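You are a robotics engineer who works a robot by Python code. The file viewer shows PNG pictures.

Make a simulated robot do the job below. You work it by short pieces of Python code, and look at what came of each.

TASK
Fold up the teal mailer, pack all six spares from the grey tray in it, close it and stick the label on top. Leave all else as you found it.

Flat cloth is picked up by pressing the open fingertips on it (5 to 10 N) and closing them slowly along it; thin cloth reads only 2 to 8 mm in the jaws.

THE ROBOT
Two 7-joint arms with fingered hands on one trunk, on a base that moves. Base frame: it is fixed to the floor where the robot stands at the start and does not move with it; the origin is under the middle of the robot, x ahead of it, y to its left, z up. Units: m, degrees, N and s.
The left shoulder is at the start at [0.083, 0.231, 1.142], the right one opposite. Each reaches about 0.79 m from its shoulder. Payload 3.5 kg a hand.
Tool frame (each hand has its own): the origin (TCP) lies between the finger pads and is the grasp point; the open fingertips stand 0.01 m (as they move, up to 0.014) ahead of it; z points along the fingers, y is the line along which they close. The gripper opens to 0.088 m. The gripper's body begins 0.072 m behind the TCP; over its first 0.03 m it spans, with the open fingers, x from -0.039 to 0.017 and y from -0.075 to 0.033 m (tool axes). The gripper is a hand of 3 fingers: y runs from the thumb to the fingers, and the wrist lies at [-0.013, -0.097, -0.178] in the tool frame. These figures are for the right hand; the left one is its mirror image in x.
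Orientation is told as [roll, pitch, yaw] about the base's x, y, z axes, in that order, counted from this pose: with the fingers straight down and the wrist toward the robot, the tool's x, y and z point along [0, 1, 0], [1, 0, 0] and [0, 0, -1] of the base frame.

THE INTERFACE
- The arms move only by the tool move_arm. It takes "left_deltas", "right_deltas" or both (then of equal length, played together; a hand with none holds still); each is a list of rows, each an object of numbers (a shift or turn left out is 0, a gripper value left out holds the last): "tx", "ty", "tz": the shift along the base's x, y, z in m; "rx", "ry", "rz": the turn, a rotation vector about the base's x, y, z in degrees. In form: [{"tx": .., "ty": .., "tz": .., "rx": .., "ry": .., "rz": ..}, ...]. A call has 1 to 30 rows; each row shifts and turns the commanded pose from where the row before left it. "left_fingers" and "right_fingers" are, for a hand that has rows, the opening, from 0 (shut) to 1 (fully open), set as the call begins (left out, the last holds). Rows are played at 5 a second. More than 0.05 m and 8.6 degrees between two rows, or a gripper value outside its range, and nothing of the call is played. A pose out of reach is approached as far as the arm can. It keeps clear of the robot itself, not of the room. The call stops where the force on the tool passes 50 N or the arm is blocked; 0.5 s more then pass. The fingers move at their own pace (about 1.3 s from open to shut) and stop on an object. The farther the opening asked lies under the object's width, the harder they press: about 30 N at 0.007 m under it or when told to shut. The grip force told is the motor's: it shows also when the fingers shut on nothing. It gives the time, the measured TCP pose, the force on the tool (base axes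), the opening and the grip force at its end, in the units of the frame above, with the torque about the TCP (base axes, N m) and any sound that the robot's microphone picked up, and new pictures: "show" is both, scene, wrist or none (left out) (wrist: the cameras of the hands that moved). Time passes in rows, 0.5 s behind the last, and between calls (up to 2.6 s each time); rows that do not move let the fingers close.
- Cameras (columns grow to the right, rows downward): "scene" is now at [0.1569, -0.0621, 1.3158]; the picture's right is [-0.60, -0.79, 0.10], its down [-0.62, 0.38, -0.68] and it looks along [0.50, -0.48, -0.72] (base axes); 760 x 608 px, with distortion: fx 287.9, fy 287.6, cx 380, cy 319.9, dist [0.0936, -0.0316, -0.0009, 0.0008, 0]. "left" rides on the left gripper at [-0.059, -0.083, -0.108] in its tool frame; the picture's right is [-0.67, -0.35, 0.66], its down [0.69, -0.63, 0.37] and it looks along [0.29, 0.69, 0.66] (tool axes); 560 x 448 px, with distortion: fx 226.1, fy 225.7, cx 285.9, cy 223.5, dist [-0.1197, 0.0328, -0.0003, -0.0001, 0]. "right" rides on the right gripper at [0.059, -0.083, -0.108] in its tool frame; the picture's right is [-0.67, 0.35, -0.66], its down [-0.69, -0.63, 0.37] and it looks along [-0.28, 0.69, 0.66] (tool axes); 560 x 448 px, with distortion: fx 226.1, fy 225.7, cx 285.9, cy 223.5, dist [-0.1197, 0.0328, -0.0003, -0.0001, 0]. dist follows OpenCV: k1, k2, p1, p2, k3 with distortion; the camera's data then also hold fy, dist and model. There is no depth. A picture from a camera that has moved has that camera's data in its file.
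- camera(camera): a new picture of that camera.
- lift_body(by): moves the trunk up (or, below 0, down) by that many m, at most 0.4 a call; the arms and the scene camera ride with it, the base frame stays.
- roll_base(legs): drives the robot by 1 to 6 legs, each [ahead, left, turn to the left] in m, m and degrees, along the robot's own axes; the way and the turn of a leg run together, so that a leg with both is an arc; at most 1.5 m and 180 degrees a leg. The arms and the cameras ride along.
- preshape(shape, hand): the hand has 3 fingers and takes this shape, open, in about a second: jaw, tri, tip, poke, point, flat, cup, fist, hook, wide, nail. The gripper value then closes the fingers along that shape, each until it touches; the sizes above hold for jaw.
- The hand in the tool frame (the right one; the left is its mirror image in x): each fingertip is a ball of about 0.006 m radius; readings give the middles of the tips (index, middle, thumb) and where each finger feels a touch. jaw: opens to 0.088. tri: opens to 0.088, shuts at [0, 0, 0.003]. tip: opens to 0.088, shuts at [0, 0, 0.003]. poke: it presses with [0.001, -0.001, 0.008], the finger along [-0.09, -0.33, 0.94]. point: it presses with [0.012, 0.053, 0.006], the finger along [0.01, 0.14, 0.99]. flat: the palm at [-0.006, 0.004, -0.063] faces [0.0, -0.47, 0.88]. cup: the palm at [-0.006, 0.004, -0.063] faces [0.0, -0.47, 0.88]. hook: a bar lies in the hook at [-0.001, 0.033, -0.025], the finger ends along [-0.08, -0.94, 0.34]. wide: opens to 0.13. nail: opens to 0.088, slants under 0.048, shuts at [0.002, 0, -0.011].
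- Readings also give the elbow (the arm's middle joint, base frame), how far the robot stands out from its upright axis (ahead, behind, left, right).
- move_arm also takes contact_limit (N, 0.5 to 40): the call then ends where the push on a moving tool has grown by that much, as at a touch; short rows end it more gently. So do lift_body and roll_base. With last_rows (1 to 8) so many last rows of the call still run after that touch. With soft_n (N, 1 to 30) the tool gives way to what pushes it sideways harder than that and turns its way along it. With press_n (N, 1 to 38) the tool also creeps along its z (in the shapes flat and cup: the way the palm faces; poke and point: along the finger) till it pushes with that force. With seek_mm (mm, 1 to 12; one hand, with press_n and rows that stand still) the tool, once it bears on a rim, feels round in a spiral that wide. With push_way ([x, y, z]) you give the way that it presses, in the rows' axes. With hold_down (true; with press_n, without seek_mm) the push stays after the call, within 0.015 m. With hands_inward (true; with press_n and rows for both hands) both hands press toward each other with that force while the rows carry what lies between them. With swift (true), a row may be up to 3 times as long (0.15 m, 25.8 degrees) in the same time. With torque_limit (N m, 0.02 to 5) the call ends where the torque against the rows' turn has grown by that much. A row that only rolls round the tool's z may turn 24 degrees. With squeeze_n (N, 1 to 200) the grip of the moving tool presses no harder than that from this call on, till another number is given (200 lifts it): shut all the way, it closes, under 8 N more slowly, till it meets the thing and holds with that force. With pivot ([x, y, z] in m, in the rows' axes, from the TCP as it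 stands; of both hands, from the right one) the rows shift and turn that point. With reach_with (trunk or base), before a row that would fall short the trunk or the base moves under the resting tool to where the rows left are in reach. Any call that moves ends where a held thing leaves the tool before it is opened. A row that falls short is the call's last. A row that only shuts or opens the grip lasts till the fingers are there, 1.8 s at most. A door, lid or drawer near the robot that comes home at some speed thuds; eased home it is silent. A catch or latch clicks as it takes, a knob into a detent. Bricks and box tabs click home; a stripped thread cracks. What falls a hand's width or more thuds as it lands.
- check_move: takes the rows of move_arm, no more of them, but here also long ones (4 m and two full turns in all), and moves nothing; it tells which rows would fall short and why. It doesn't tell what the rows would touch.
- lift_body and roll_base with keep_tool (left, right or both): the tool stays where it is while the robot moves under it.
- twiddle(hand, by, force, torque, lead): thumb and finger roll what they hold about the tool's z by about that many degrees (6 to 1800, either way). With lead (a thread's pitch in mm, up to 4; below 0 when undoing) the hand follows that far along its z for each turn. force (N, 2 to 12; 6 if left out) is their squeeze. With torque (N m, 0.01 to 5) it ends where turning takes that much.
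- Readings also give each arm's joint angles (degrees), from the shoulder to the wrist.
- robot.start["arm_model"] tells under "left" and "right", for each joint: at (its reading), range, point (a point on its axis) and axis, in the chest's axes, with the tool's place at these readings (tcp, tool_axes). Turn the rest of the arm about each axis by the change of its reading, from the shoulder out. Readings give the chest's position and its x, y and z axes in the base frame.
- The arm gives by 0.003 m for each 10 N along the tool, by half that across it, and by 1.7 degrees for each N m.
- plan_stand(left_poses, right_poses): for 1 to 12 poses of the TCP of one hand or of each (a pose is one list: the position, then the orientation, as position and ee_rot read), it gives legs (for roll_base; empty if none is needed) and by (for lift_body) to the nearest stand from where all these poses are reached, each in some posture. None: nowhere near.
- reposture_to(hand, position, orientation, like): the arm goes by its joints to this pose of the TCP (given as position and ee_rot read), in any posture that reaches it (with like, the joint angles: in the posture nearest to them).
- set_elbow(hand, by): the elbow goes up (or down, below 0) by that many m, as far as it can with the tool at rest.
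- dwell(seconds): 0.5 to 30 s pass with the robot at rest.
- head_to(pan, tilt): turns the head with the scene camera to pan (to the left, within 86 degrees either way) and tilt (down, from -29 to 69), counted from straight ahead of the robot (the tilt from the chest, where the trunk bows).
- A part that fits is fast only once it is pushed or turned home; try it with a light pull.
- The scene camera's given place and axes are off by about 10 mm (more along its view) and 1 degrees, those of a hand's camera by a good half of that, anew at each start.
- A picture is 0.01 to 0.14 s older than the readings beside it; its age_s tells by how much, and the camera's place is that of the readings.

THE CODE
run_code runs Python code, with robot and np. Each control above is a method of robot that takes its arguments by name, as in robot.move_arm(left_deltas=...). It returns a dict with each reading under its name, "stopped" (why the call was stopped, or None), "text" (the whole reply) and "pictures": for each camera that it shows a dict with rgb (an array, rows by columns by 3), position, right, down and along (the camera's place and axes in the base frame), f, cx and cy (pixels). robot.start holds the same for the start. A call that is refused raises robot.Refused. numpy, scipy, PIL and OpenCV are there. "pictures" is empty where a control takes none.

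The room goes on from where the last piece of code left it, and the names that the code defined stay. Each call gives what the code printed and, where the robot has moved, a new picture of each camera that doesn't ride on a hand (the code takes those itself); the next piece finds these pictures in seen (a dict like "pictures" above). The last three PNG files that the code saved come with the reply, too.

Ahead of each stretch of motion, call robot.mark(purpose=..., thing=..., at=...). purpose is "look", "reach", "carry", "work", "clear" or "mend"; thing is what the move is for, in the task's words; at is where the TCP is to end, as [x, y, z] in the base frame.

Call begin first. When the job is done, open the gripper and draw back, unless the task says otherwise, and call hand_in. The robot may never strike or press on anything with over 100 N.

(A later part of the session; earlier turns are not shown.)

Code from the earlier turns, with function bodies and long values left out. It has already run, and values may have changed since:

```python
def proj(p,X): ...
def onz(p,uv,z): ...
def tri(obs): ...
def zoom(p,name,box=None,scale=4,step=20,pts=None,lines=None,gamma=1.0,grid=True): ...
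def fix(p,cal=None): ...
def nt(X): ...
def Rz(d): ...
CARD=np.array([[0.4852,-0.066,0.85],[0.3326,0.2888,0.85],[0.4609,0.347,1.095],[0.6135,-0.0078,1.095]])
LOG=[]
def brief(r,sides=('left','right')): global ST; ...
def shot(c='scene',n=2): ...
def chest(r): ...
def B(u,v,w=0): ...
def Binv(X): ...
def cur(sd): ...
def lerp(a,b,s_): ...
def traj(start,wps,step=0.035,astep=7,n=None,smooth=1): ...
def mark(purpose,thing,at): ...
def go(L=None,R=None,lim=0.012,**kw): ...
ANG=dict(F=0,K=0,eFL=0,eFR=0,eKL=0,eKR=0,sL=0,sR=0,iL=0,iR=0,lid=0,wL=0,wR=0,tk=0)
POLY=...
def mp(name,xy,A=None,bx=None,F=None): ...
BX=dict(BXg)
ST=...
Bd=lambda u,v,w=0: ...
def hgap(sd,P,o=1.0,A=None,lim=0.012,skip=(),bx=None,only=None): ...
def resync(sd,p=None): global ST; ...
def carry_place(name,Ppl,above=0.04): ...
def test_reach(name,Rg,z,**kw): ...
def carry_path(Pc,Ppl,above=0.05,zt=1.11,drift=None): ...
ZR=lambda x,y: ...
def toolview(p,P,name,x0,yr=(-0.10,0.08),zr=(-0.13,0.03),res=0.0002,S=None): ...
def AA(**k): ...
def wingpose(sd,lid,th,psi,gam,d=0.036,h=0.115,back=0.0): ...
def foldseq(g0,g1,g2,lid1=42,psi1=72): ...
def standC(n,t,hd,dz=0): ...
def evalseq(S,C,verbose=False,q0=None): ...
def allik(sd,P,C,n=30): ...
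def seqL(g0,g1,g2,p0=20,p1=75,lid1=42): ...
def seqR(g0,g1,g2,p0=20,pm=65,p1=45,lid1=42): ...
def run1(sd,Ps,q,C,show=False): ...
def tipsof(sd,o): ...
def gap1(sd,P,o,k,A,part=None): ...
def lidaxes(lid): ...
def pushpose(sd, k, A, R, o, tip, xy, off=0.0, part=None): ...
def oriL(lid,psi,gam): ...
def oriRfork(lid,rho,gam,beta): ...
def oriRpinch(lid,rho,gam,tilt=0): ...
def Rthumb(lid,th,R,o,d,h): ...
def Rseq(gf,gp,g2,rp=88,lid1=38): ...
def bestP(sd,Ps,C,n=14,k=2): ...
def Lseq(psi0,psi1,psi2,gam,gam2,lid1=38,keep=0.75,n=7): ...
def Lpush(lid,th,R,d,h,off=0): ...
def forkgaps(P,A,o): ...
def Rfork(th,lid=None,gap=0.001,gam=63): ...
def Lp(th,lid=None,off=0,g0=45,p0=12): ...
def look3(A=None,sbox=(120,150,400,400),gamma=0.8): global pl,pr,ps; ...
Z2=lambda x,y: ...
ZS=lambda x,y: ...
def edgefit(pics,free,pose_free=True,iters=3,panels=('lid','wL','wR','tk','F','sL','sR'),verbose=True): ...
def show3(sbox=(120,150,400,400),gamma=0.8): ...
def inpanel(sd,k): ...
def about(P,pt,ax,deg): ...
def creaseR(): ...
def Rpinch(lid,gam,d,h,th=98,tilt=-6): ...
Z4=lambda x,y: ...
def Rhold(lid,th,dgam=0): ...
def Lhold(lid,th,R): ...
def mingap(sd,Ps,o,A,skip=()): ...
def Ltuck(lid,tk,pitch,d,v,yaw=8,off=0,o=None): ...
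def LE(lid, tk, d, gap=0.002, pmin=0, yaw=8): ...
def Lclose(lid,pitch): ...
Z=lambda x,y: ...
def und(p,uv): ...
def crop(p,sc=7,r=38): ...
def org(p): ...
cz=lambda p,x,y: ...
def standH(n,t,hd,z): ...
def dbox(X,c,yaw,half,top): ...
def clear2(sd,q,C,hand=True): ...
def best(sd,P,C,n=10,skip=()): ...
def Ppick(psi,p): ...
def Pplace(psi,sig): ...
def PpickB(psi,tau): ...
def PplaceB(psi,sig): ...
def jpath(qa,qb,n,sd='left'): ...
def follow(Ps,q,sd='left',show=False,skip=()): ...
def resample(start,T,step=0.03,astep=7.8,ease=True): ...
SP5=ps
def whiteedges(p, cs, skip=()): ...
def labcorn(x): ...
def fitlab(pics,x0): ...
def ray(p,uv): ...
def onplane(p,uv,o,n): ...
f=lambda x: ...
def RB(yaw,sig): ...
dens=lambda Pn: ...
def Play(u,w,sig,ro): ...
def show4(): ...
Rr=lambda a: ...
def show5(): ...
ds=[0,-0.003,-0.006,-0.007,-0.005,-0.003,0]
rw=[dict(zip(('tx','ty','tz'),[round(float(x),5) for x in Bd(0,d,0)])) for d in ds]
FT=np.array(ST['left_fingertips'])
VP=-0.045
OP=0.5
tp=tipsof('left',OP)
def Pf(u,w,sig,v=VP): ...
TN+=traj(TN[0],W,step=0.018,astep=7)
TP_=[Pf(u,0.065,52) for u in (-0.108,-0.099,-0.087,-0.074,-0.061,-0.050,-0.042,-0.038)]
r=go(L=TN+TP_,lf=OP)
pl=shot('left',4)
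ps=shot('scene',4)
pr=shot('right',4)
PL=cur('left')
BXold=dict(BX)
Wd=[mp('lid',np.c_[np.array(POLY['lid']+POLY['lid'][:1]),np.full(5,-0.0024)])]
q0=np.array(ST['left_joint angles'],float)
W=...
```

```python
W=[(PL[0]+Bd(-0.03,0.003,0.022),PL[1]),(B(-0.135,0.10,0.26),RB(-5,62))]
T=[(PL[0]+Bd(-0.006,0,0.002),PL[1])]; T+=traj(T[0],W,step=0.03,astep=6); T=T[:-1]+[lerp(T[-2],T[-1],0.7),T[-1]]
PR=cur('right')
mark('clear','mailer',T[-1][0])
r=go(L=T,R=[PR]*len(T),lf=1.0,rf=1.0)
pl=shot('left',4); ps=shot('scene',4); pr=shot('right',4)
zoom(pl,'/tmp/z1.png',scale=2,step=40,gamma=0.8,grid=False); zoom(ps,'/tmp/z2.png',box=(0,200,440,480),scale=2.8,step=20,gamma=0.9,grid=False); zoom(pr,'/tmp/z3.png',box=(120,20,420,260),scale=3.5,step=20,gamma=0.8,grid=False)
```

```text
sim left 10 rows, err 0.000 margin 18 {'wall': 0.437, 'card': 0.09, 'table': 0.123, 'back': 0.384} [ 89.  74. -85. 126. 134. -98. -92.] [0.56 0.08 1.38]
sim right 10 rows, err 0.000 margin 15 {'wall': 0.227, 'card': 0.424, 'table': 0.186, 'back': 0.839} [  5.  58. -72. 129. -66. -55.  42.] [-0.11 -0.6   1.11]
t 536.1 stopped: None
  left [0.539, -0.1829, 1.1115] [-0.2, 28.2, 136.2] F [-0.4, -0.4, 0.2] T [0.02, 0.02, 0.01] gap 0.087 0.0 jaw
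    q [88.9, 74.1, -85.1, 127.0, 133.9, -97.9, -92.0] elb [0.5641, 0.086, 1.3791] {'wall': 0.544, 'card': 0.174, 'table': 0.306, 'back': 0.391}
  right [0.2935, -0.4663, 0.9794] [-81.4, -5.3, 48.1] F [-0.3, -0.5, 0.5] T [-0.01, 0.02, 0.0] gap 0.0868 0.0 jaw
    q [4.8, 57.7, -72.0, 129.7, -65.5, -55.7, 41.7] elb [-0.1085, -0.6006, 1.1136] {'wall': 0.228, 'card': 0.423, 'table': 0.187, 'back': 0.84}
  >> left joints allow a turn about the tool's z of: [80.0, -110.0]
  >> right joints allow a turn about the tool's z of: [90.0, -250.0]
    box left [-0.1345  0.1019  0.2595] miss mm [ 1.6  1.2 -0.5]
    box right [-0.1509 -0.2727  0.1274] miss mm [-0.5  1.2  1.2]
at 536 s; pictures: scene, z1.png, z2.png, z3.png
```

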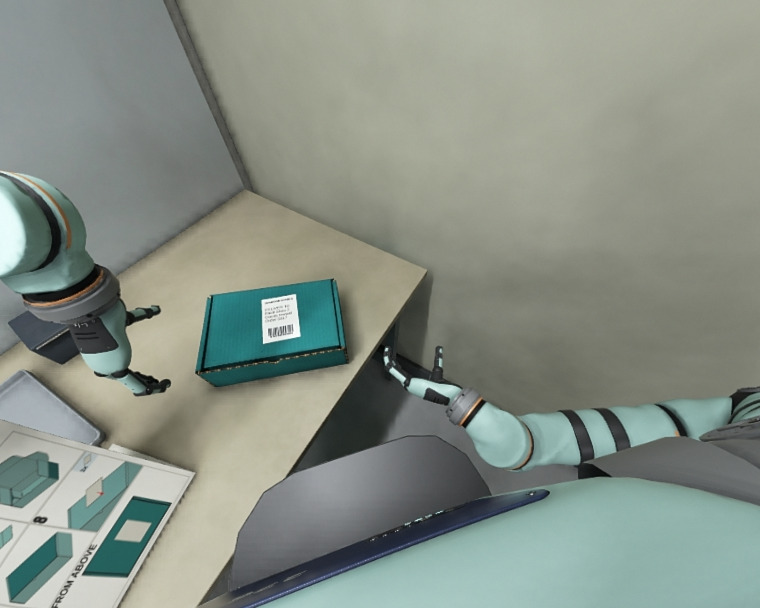

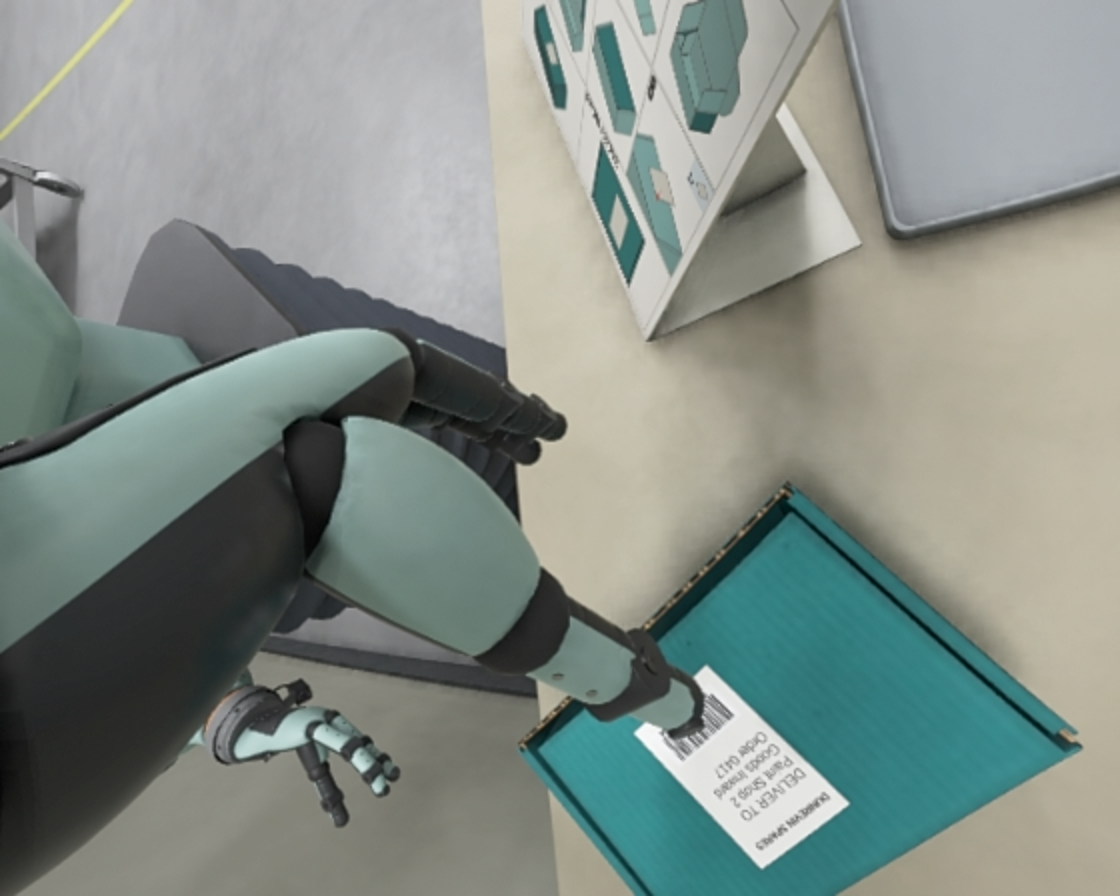

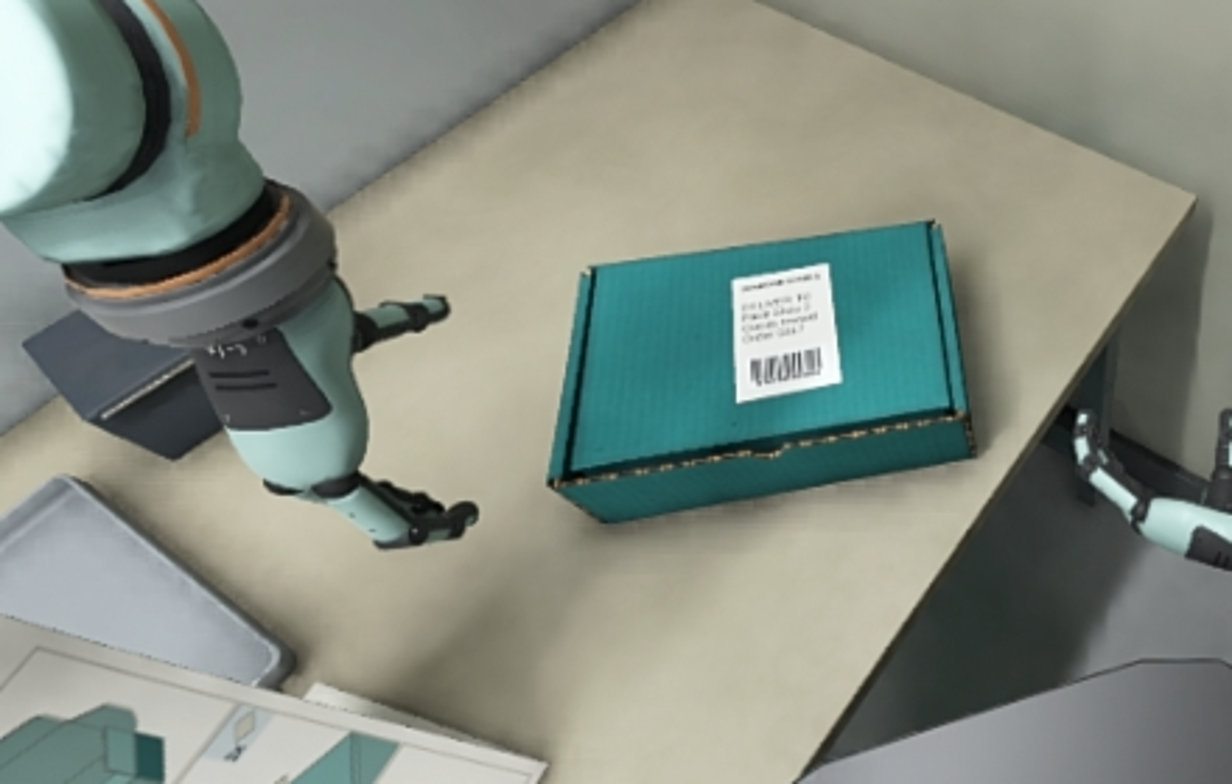

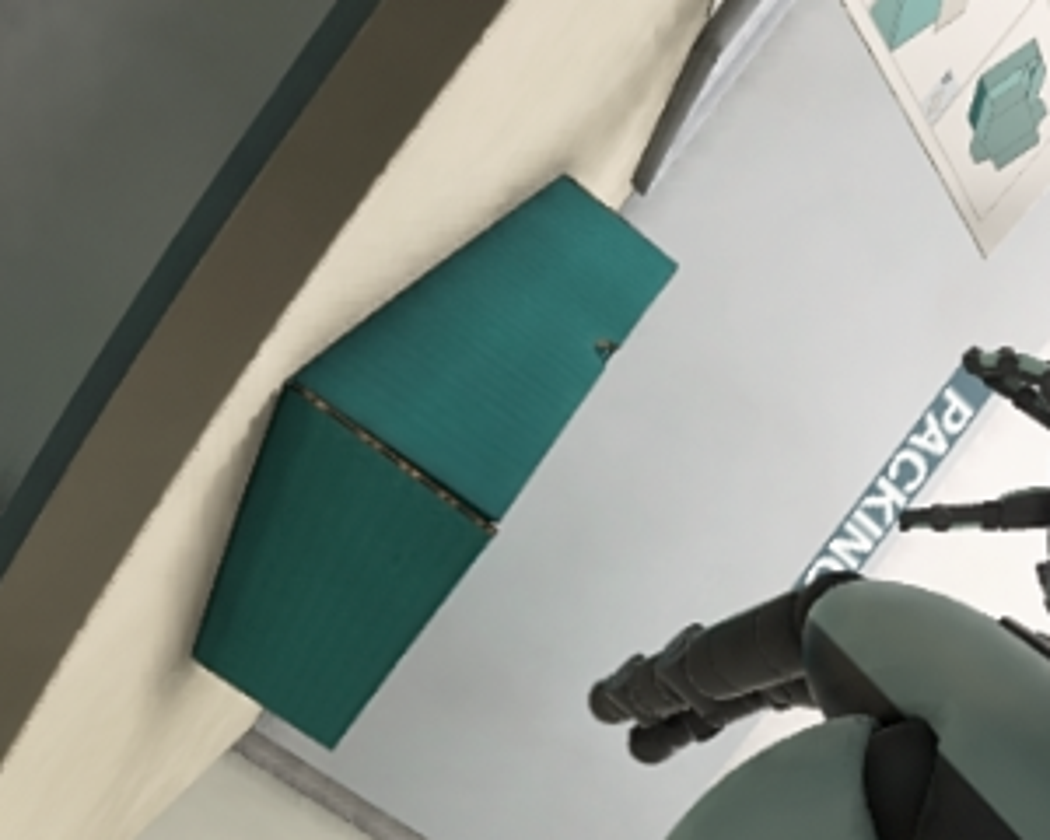

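```python
edgefit([ps,pr,pl],[],iters=3,panels=('F','K','sL','sR'))
for nm,ob in (('lid front left',[(pl,(394.3,256)),(ps,(202.8,369.3))]),('front wall top left',[(pl,(393.5,241.5)),(ps,(195.6,372.3))]),('label near left',[(pl,(353.3,332.3)),(ps,(263,343.6))]),('label far left',[(pl,(424.3,401.3)),(ps,(260.8,299.5))]),('label far right',[(pl,(381,434)),(ps,(295.5,293.8))]),('label near right',[(pl,(317,367)),(ps,(300.3,336.5))])):
    o=tri([(fix(p),np.array(u,float)) for p,u in ob]); print(nm,Binv(o[0]).round(4),o[1])
print('card corner',onz(fix(pl),np.array([324.5,170.]),0.85).round(3),CARD[0].round(3),'tray corner',onz(fix(pl),np.array([448,116.]),0.868).round(3))
print('dispenser foot',onz(fix(ps),np.array([62,363.6]),0.8525).round(3),onz(fix(SP5),np.array([60.3,363]),0.8525).round(3))
print(max(max(np.linalg.norm(r['left_force']),np.linalg.norm(r['right_force'])) for r in LOG))
```

```text
edgefit {} [ 0.5835 -0.3486  0.852 ] -38.56 nt [ 0.518 -0.44   0.852] n [{'F': 67, 'K': 59, 'sL': 40, 'sR': 41}, {'F': 98, 'K': 59, 'sL': 45, 'sR': 77}, {'F': 40, 'K': 27, 'sL': 41, 'sR': 33}] med 0.74
lid front left [-0.0868  0.1322  0.0793] [1.9, 1.3]
front wall top left [-0.0969  0.1428  0.0856] [1.0, 0.7]
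label near left [-0.0528  0.0219  0.0795] [0.4, 0.2]
label far left [0.0592 0.0269 0.0862] [0.1, 0.0]
label far right [ 0.0641 -0.0494  0.0833] [0.1, 0.0]
label near right [-0.05   -0.0546  0.0798] [0.8, 0.5]
card corner [ 0.483 -0.063  0.85 ] [ 0.485 -0.066  0.85 ] tray corner [0.669 0.006 0.868]
dispenser foot [0.899 0.003 0.852] [0.899 0.004 0.852]
37.882449762389975
at 536 s; pictures: none, as the robot has not moved
```

Request:
hand_in()

```text
Handed in.
```

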